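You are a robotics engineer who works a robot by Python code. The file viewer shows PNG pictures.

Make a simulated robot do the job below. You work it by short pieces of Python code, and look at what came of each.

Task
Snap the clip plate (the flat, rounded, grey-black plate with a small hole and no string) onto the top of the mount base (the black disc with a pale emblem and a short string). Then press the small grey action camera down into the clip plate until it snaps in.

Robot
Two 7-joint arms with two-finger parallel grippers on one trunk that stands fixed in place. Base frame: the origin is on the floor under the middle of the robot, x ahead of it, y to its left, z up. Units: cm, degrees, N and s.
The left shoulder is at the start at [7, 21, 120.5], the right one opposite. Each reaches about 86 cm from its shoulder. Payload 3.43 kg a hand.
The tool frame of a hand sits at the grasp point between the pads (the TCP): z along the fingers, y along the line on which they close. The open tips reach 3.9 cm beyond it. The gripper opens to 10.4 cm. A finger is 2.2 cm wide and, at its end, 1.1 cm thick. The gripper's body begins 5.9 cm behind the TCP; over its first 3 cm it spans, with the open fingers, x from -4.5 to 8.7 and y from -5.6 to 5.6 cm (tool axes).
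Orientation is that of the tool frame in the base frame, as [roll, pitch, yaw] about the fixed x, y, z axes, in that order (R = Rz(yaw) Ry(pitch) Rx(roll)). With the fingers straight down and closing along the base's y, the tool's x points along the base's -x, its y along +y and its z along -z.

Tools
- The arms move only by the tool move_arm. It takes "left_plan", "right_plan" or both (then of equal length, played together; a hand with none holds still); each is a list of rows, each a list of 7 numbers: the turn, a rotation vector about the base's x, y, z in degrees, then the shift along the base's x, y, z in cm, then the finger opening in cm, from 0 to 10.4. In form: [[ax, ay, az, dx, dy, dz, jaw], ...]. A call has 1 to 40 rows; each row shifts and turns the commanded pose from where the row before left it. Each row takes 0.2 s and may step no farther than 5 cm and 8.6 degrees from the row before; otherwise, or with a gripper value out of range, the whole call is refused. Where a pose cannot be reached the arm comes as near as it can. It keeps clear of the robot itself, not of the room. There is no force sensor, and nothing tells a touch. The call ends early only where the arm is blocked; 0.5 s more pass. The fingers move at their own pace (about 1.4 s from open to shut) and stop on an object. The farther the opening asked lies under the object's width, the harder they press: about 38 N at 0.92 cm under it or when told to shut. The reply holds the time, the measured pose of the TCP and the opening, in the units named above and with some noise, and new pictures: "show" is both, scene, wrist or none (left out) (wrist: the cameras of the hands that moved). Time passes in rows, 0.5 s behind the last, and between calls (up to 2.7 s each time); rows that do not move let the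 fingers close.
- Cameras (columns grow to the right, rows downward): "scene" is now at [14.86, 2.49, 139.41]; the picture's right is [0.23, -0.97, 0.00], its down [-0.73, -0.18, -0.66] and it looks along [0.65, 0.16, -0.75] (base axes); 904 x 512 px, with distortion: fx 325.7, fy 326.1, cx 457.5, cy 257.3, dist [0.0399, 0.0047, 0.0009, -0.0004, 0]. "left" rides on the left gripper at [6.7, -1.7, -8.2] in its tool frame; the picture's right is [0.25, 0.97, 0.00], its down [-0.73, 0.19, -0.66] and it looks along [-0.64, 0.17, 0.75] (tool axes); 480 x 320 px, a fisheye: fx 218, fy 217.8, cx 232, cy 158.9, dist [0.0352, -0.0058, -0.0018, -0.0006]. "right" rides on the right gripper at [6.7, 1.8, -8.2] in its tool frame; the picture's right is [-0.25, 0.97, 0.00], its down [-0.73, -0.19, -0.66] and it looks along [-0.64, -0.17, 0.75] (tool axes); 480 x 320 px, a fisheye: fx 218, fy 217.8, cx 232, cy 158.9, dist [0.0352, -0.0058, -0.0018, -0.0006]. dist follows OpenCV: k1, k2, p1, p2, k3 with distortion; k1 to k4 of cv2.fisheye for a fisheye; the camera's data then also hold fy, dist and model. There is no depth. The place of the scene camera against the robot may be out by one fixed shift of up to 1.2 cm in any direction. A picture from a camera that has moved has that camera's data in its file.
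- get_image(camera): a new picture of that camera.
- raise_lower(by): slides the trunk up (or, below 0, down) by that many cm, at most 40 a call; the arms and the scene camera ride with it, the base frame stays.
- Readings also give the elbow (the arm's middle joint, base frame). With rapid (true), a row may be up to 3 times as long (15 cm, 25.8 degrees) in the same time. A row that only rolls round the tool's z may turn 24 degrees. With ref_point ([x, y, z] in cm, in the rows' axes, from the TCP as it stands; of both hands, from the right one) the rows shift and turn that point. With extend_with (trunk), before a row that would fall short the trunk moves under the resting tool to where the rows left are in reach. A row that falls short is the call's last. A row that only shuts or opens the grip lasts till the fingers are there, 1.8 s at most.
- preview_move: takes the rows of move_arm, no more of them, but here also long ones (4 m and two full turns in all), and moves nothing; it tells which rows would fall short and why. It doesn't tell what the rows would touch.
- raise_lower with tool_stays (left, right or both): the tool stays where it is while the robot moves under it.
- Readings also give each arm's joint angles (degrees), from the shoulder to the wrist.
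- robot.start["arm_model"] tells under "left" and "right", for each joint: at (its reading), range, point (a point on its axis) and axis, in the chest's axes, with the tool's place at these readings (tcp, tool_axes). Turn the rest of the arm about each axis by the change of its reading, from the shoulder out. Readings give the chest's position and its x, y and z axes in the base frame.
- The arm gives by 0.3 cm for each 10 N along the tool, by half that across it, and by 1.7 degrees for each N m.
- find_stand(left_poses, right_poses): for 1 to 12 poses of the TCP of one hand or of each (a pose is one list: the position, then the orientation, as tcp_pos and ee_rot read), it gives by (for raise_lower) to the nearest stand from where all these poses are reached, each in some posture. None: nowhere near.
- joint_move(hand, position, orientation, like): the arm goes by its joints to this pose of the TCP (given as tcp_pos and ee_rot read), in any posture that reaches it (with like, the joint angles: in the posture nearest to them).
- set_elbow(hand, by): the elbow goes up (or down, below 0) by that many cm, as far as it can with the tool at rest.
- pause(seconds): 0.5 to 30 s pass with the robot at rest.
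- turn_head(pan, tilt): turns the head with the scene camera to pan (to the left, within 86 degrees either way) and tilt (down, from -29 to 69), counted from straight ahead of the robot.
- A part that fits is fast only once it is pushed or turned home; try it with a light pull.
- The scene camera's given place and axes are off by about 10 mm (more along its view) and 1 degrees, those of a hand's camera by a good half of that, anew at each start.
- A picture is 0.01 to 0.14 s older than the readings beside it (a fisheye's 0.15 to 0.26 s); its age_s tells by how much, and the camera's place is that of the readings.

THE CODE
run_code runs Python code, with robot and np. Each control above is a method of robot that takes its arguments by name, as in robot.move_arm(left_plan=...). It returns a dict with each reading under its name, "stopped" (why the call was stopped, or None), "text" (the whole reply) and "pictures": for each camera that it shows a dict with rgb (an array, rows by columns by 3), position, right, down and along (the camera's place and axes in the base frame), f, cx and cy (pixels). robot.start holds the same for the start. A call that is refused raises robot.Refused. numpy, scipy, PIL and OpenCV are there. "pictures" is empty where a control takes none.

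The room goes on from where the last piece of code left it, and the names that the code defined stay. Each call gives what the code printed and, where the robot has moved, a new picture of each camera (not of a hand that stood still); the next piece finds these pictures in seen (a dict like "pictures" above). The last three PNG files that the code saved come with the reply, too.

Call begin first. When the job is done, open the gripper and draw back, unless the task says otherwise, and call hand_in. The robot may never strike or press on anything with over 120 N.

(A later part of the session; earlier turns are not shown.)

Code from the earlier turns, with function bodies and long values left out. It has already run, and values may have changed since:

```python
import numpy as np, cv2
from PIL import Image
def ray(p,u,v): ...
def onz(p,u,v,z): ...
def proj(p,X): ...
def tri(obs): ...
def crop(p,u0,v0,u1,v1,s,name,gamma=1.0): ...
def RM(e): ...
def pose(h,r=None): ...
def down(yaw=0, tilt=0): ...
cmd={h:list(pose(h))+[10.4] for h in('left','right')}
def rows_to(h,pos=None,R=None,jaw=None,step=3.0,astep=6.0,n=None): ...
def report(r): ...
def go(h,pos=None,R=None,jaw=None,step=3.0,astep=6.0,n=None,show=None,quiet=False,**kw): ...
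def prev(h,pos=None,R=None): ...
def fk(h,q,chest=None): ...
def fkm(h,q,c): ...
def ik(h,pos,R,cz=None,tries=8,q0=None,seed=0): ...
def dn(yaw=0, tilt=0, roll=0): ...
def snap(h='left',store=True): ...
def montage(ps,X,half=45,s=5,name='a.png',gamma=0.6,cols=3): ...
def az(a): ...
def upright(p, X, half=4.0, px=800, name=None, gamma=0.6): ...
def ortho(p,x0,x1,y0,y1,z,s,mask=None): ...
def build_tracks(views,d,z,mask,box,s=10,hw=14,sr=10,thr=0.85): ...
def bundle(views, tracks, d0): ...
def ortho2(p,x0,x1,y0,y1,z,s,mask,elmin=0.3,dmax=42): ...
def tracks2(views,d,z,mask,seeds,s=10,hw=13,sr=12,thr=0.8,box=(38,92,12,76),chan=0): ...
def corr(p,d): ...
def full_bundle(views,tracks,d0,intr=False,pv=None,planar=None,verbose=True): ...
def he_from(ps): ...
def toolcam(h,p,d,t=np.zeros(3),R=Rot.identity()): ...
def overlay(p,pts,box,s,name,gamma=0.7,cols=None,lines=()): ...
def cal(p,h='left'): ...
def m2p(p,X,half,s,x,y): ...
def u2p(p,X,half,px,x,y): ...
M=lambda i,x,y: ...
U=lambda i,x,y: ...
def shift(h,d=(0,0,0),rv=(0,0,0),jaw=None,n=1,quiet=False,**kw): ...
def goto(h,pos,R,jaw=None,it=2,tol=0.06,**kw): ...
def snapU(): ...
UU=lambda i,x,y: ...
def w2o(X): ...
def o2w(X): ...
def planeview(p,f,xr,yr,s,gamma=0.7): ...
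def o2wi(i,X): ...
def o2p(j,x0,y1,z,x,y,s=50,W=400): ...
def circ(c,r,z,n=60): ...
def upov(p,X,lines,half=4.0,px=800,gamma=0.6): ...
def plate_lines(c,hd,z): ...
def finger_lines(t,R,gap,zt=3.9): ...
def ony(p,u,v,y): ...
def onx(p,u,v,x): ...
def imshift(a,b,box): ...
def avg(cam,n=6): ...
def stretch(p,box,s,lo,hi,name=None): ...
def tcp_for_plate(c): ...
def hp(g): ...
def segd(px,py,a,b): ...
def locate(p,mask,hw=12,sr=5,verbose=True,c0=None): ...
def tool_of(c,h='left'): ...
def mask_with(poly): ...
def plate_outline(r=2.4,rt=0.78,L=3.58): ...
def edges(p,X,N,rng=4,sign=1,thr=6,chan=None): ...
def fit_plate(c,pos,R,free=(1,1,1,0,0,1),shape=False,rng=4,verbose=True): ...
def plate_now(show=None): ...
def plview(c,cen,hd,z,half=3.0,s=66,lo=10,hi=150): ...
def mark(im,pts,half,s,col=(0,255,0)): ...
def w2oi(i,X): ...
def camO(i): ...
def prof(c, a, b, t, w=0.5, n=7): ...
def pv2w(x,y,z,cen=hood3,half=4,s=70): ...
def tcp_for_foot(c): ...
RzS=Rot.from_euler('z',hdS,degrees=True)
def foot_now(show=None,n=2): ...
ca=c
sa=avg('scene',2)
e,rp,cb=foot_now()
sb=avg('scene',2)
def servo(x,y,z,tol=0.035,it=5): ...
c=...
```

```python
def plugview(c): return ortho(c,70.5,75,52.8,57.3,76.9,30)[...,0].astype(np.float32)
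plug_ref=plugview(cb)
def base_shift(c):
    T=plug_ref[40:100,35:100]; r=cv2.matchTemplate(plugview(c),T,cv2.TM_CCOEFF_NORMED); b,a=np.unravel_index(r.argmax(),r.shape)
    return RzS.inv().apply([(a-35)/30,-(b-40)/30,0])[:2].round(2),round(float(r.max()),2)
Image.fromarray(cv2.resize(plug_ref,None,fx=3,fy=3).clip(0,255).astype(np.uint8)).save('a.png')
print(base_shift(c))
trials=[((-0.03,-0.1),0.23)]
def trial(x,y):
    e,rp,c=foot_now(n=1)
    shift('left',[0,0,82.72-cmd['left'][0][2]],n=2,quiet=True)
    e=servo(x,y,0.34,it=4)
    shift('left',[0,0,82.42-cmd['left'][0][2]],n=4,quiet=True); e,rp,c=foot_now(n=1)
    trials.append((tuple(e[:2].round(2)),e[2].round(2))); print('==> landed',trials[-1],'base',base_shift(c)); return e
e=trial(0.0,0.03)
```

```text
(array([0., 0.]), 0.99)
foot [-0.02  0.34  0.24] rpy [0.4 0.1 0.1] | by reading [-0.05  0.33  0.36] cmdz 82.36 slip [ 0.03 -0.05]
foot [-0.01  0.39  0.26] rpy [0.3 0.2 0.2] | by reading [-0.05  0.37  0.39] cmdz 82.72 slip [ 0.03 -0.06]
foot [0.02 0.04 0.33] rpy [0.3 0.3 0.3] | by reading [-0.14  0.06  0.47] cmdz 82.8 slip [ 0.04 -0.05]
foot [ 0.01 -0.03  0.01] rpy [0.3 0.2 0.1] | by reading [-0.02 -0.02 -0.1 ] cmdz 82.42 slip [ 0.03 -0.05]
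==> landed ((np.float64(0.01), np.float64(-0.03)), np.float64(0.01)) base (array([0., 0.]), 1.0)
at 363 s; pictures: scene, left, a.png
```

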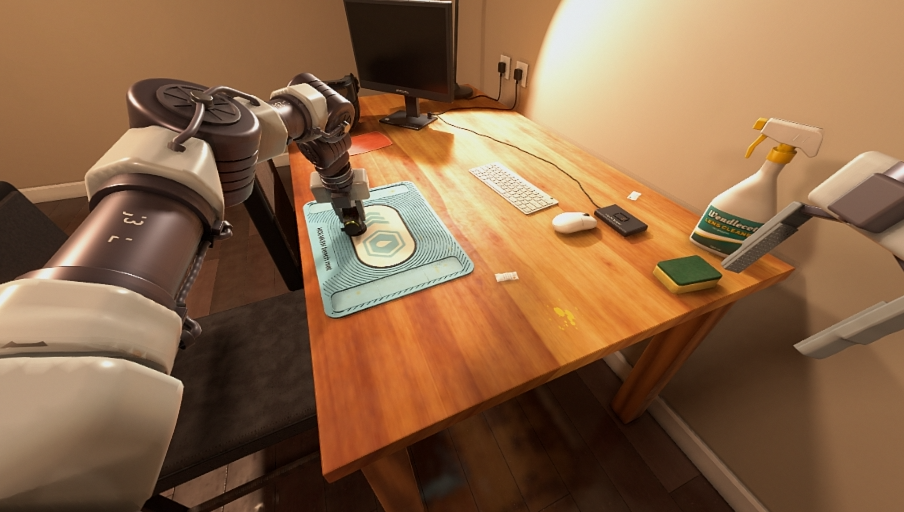

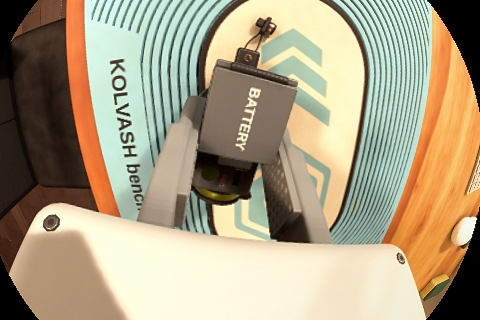

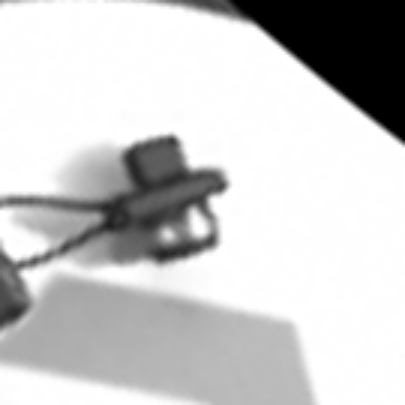

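```python
for i in range(5):
    shift('left',[0,0,-0.2],n=2,quiet=True); e,rp,c=foot_now(n=1)
ca=c; sa=avg('scene',2)
shift('left',[0,0,1.0],n=4,quiet=True); e,rp,c=foot_now(n=1)
shift('left',[0,0,0.8],n=4,quiet=True); e,rp,cb2=foot_now(n=1); sb=avg('scene',2)
print('plug shift',imshift(ca,cb2,(250,15,280,45)))
Image.fromarray(np.hstack([stretch(s,(325,195,385,250),10,0,200) for s in(sa,sb)])).save('b.png')
Image.fromarray(np.hstack([stretch(s,(180,0,300,120),5,0,230) for s in(ca,cb2)])).save('c.png')
```

```text
foot [ 0.03 -0.01 -0.07] rpy [0.3 0.1 0.2] | by reading [ 0.07  0.06 -0.07] cmdz 82.22 slip [ 0.02 -0.06]
foot [ 0.01 -0.01 -0.09] rpy [0.2 0.1 0.3] | by reading [ 0.06  0.04 -0.05] cmdz 82.02 slip [ 0.03 -0.06]
foot [ 0.03 -0.05 -0.06] rpy [0.2 0.  0.4] | by reading [-0.06  0.05 -0.02] cmdz 81.82 slip [ 0.02 -0.05]
foot [ 0.01 -0.07 -0.06] rpy [ 0.2 -0.3  0.2] | by reading [-0.06  0.04 -0.03] cmdz 81.62 slip [ 0.02 -0.04]
foot [ 0.02 -0.08 -0.08] rpy [ 0.2 -0.3  0.2] | by reading [-0.05  0.03 -0.03] cmdz 81.42 slip [ 0.02 -0.06]
foot [ 0.09  0.05 -0.01] rpy [0.4 0.2 0.2] | by reading [0.07 0.15 0.01] cmdz 82.42 slip [ 0.04 -0.06]
foot [ 0.08 -0.    0.81] rpy [0.4 0.1 0.2] | by reading [0.05 0.01 0.89] cmdz 83.22 slip [ 0.05 -0.06]
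plug shift [-1.86  3.07]
at 374 s; pictures: scene, left, b.png, c.png
```

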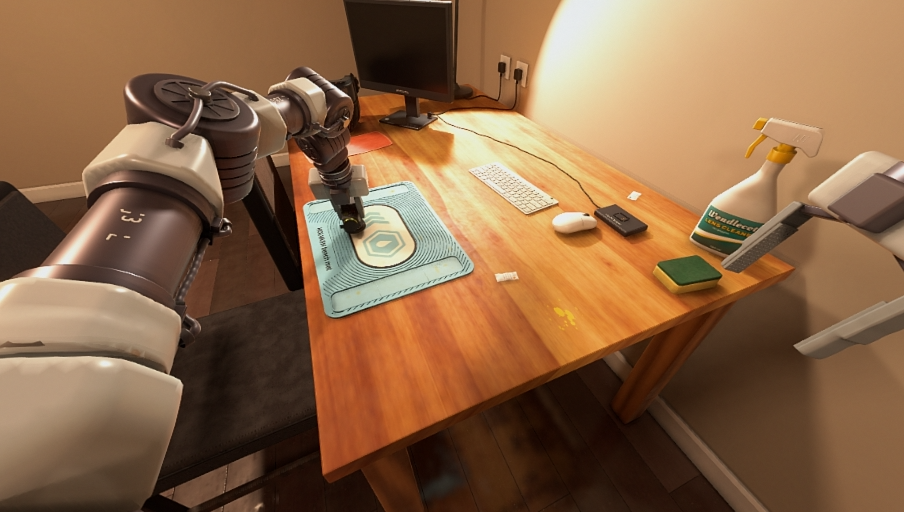

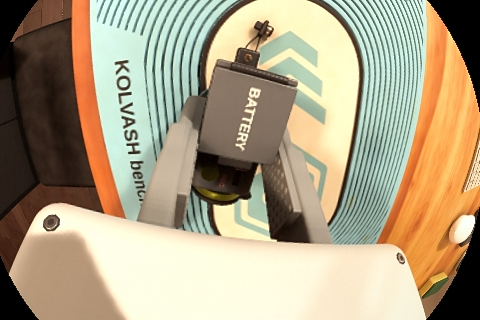

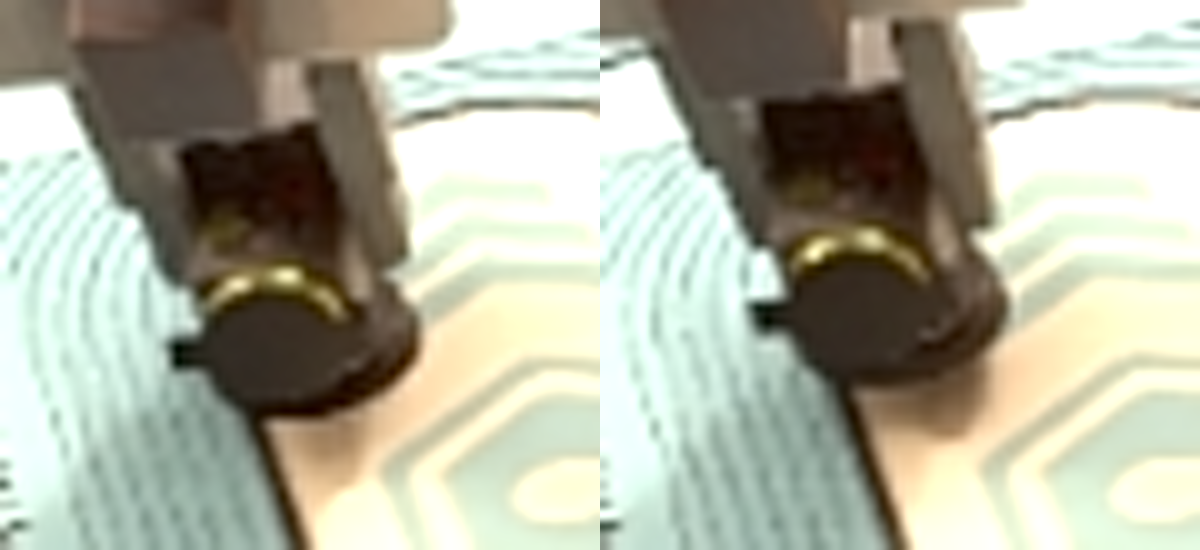

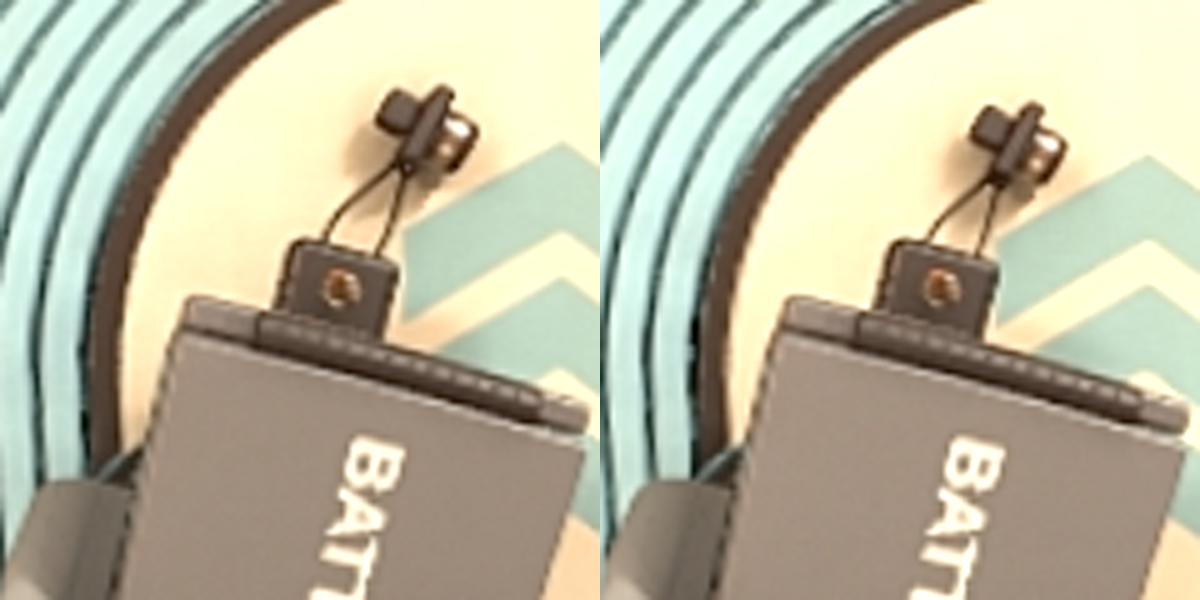

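```python
shift('left',[0,0,-0.6],n=4,quiet=True); shift('left',[0,0,-0.45],n=4,quiet=True); e,rp,c=foot_now(n=1)
go('left',jaw=4.3); go('left',jaw=7.5)
shift('left',[-1.2,-0.7,7],step=1.2)
go('left',jaw=10.4)
f1=avg('left',2)
```

```text
foot [ 0.04  0.02 -0.04] rpy [ 0.4 -0.2  0.2] | by reading [-0.06  0.11  0.06] cmdz 82.17 slip [ 0.03 -0.07]
left at [65.39 52.1  81.79] [179.7, -18.0, 31.9] gap 4.24 err [-0.27  0.08 -0.38] [0.02 0.18 0.58] J [102.0, 40.1, -124.9, 42.8, -62.2, 15.2, -50.0]
left at [65.42 52.05 81.76] [179.7, -17.9, 31.8] gap 7.51 err [-0.24  0.03 -0.41] [-0.03  0.26  0.48] J [101.9, 39.9, -125.0, 42.5, -62.2, 15.4, -50.1]
left at [64.28 51.32 88.93] [179.7, -17.9, 31.8] gap 7.54 err [-0.18  0.   -0.24] [-0.03  0.26  0.48] J [111.0, 41.3, -124.5, 47.3, -70.4, 14.6, -50.8]
left at [64.27 51.35 88.98] [179.8, -17.7, 31.7] gap 10.4 err [-0.19  0.03 -0.19] [-0.05  0.49  0.41] J [111.1, 41.1, -124.6, 46.9, -70.5, 14.8, -51.0]
at 382 s; pictures: scene, left
```

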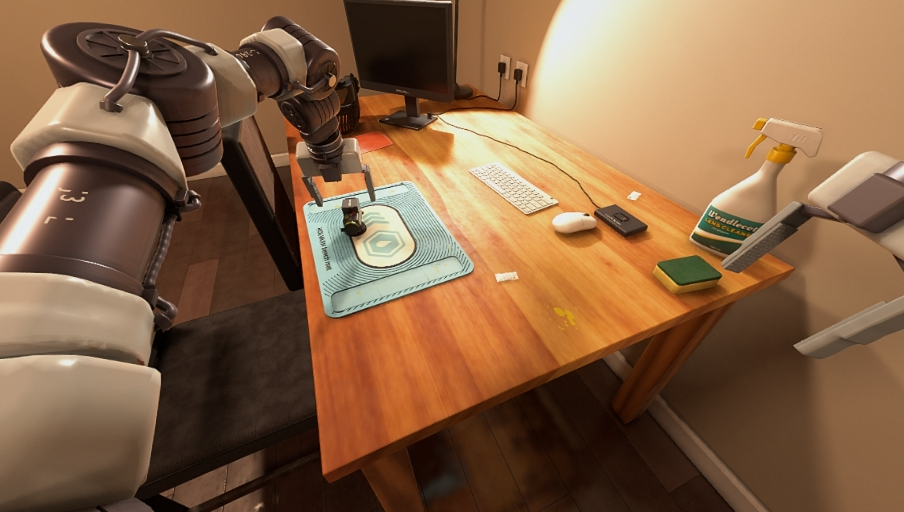

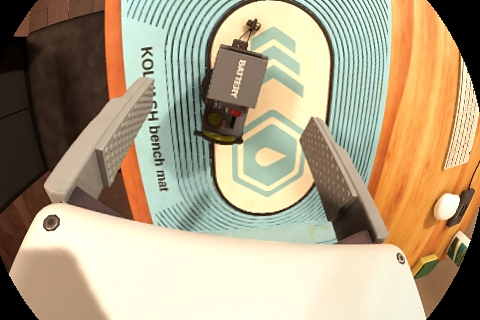

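```python
go('left',[58,48,95],dn(30,18,0))
go('left',[56,50,95],dn(30,18,-90),astep=8)
go('left',[55,54,92],down(-30,30),astep=8)
prev('left',[56.5,57.5,83],down(-28,37))
go('left',[56.5,57.5,83],down(-28,37),step=2)
f2=avg('left',4)
upright(cal(f2),[66,52.2,79.5],half=6,px=900,name='a.png',gamma=0.55);
upright(cal(f1),[66,52.2,81],half=6,px=700,name='b.png',gamma=0.55);
```

```text
left at [57.79 48.07 94.81] [-179.3, -17.8, 30.1] gap 10.4 err [-0.21  0.07 -0.19] [0.48 0.51 0.32] J [126.2, 50.4, -125.2, 75.6, -78.7, 8.6, -38.5]
left at [55.75 50.07 94.73] [162.2, 0.3, 120.1] gap 10.4 err [-0.25  0.07 -0.27] [-0.36  0.02  0.1 ] J [128.9, 55.0, -126.2, 78.3, -79.1, 8.2, 49.3]
left at [54.95 54.03 91.74] [-179.5, 30.0, 150.0] gap 10.4 err [-0.05  0.03 -0.26] [-0.38  0.22 -0.25] J [120.6, 69.1, -116.2, 66.9, -70.0, 24.9, 62.5]
every row is in reach
left at [56.3  57.58 82.83] [-179.3, 37.1, 152.4] gap 10.4 err [-0.2   0.08 -0.17] [-0.54  0.17 -0.02] J [102.8, 72.1, -115.6, 61.8, -46.7, 30.5, 63.8]
at 392 s; pictures: scene, left, a.png, b.png
```

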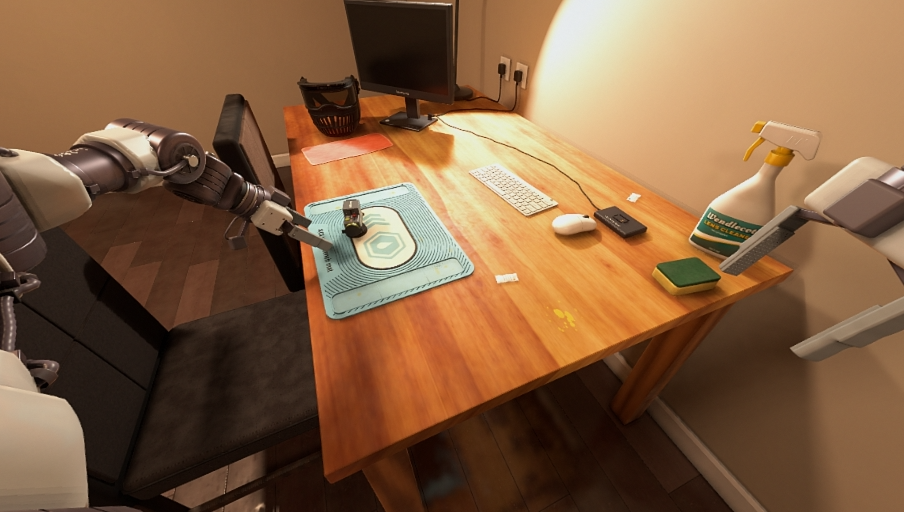

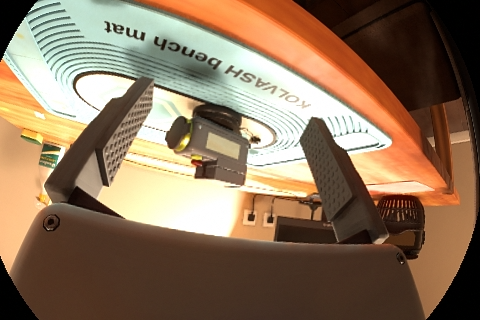

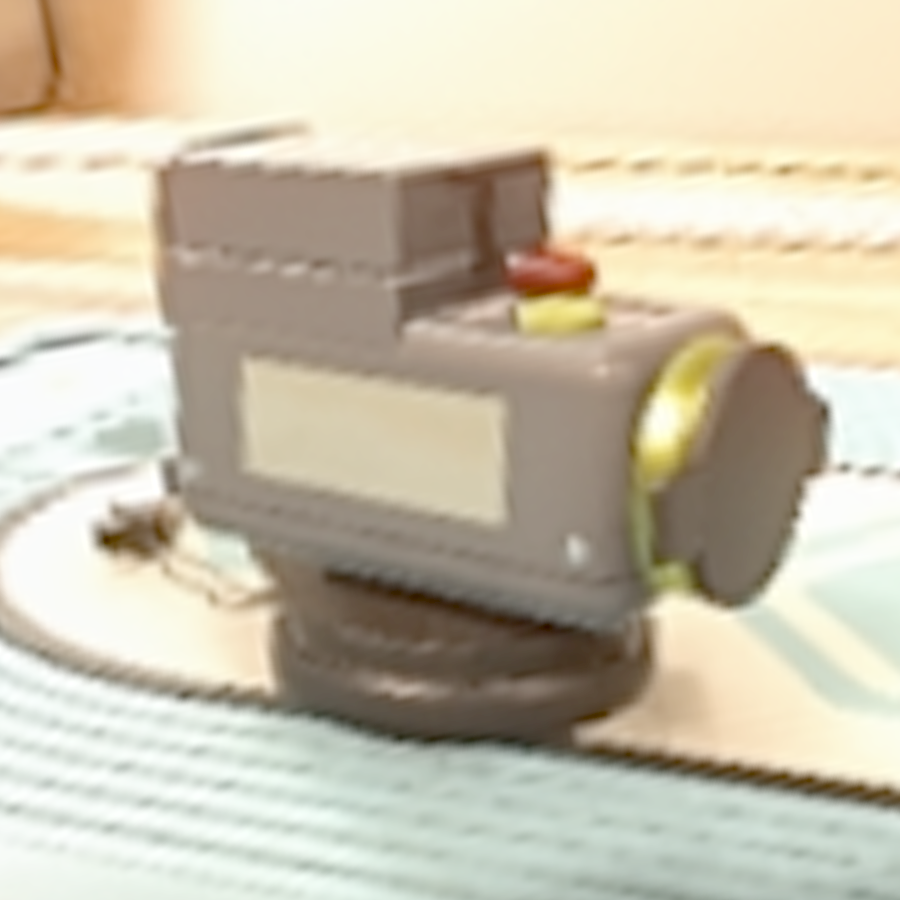

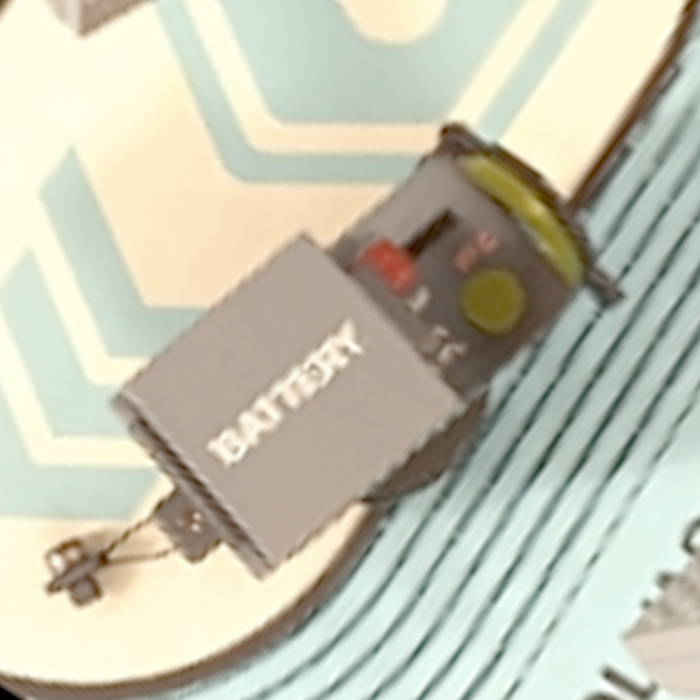

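```python
go('left',[53,55,94],down(-30,30),step=2)
go('left',[46,46,100],down(-50,20))
r=robot.pause(seconds=2); report(r)
sc=avg('scene',2); stretch(sc,(290,170,490,330),5,0,255,'a.png');
```

```text
left at [52.71 55.06 93.72] [-179.7, 30.1, 150.1] gap 10.4 err [-0.29  0.06 -0.28] [-0.27  0.04 -0.05] J [123.4, 71.6, -113.5, 67.5, -75.9, 23.2, 59.8]
left at [45.88 46.03 99.84] [-179.6, 20.0, 130.3] gap 10.4 err [-0.12  0.03 -0.16] [-0.24  0.29  0.16] J [149.9, 66.9, -134.2, 89.9, -85.2, 31.4, 60.2]
left [45.92, 46.06, 99.82] [-179.5, 20.0, 130.3] gap 10.4 J [149.7, 66.9, -134.2, 89.7, -85.2, 31.4, 60.1] elb [16.93, 52.67, 119.57]
right [49.75, -18.29, 100.19] [179.9, 19.9, -69.7] gap 10.36 J [129.4, 36.1, -116.3, 94.9, -71.3, 46.6, 41.7] elb [31.35, -39.75, 125.22]
t 397.1 stopped None chest [0.38, 0.11, 106.72]
at 398 s; pictures: scene, left, a.png
```

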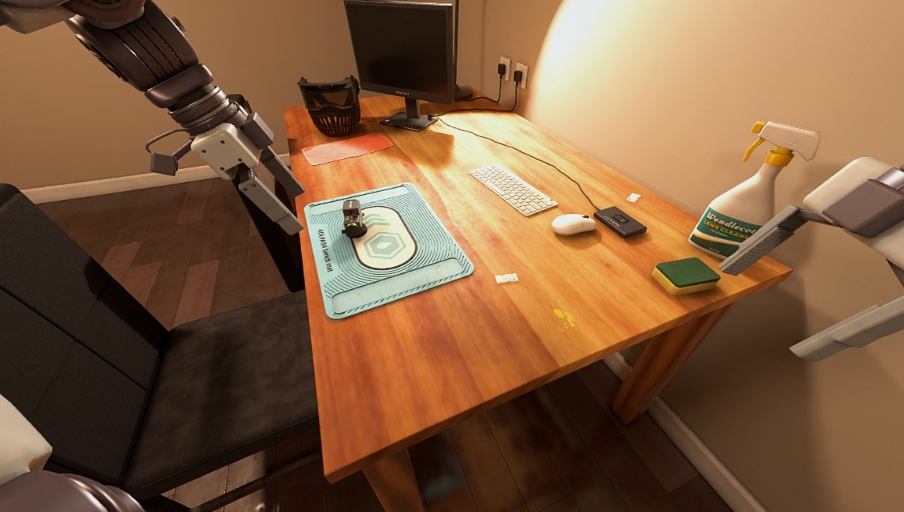

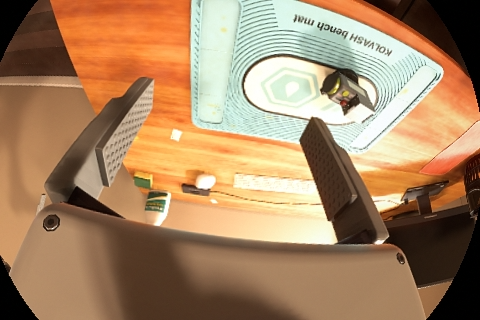

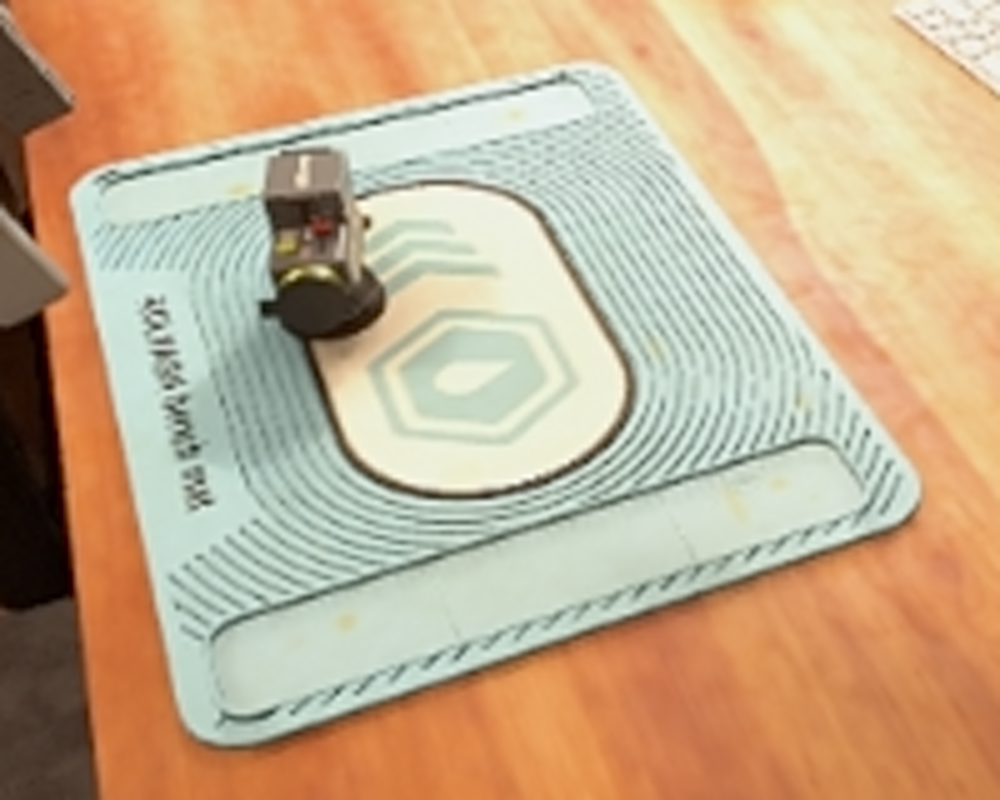

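Request:
hand_in()

```text
Handed in.
```

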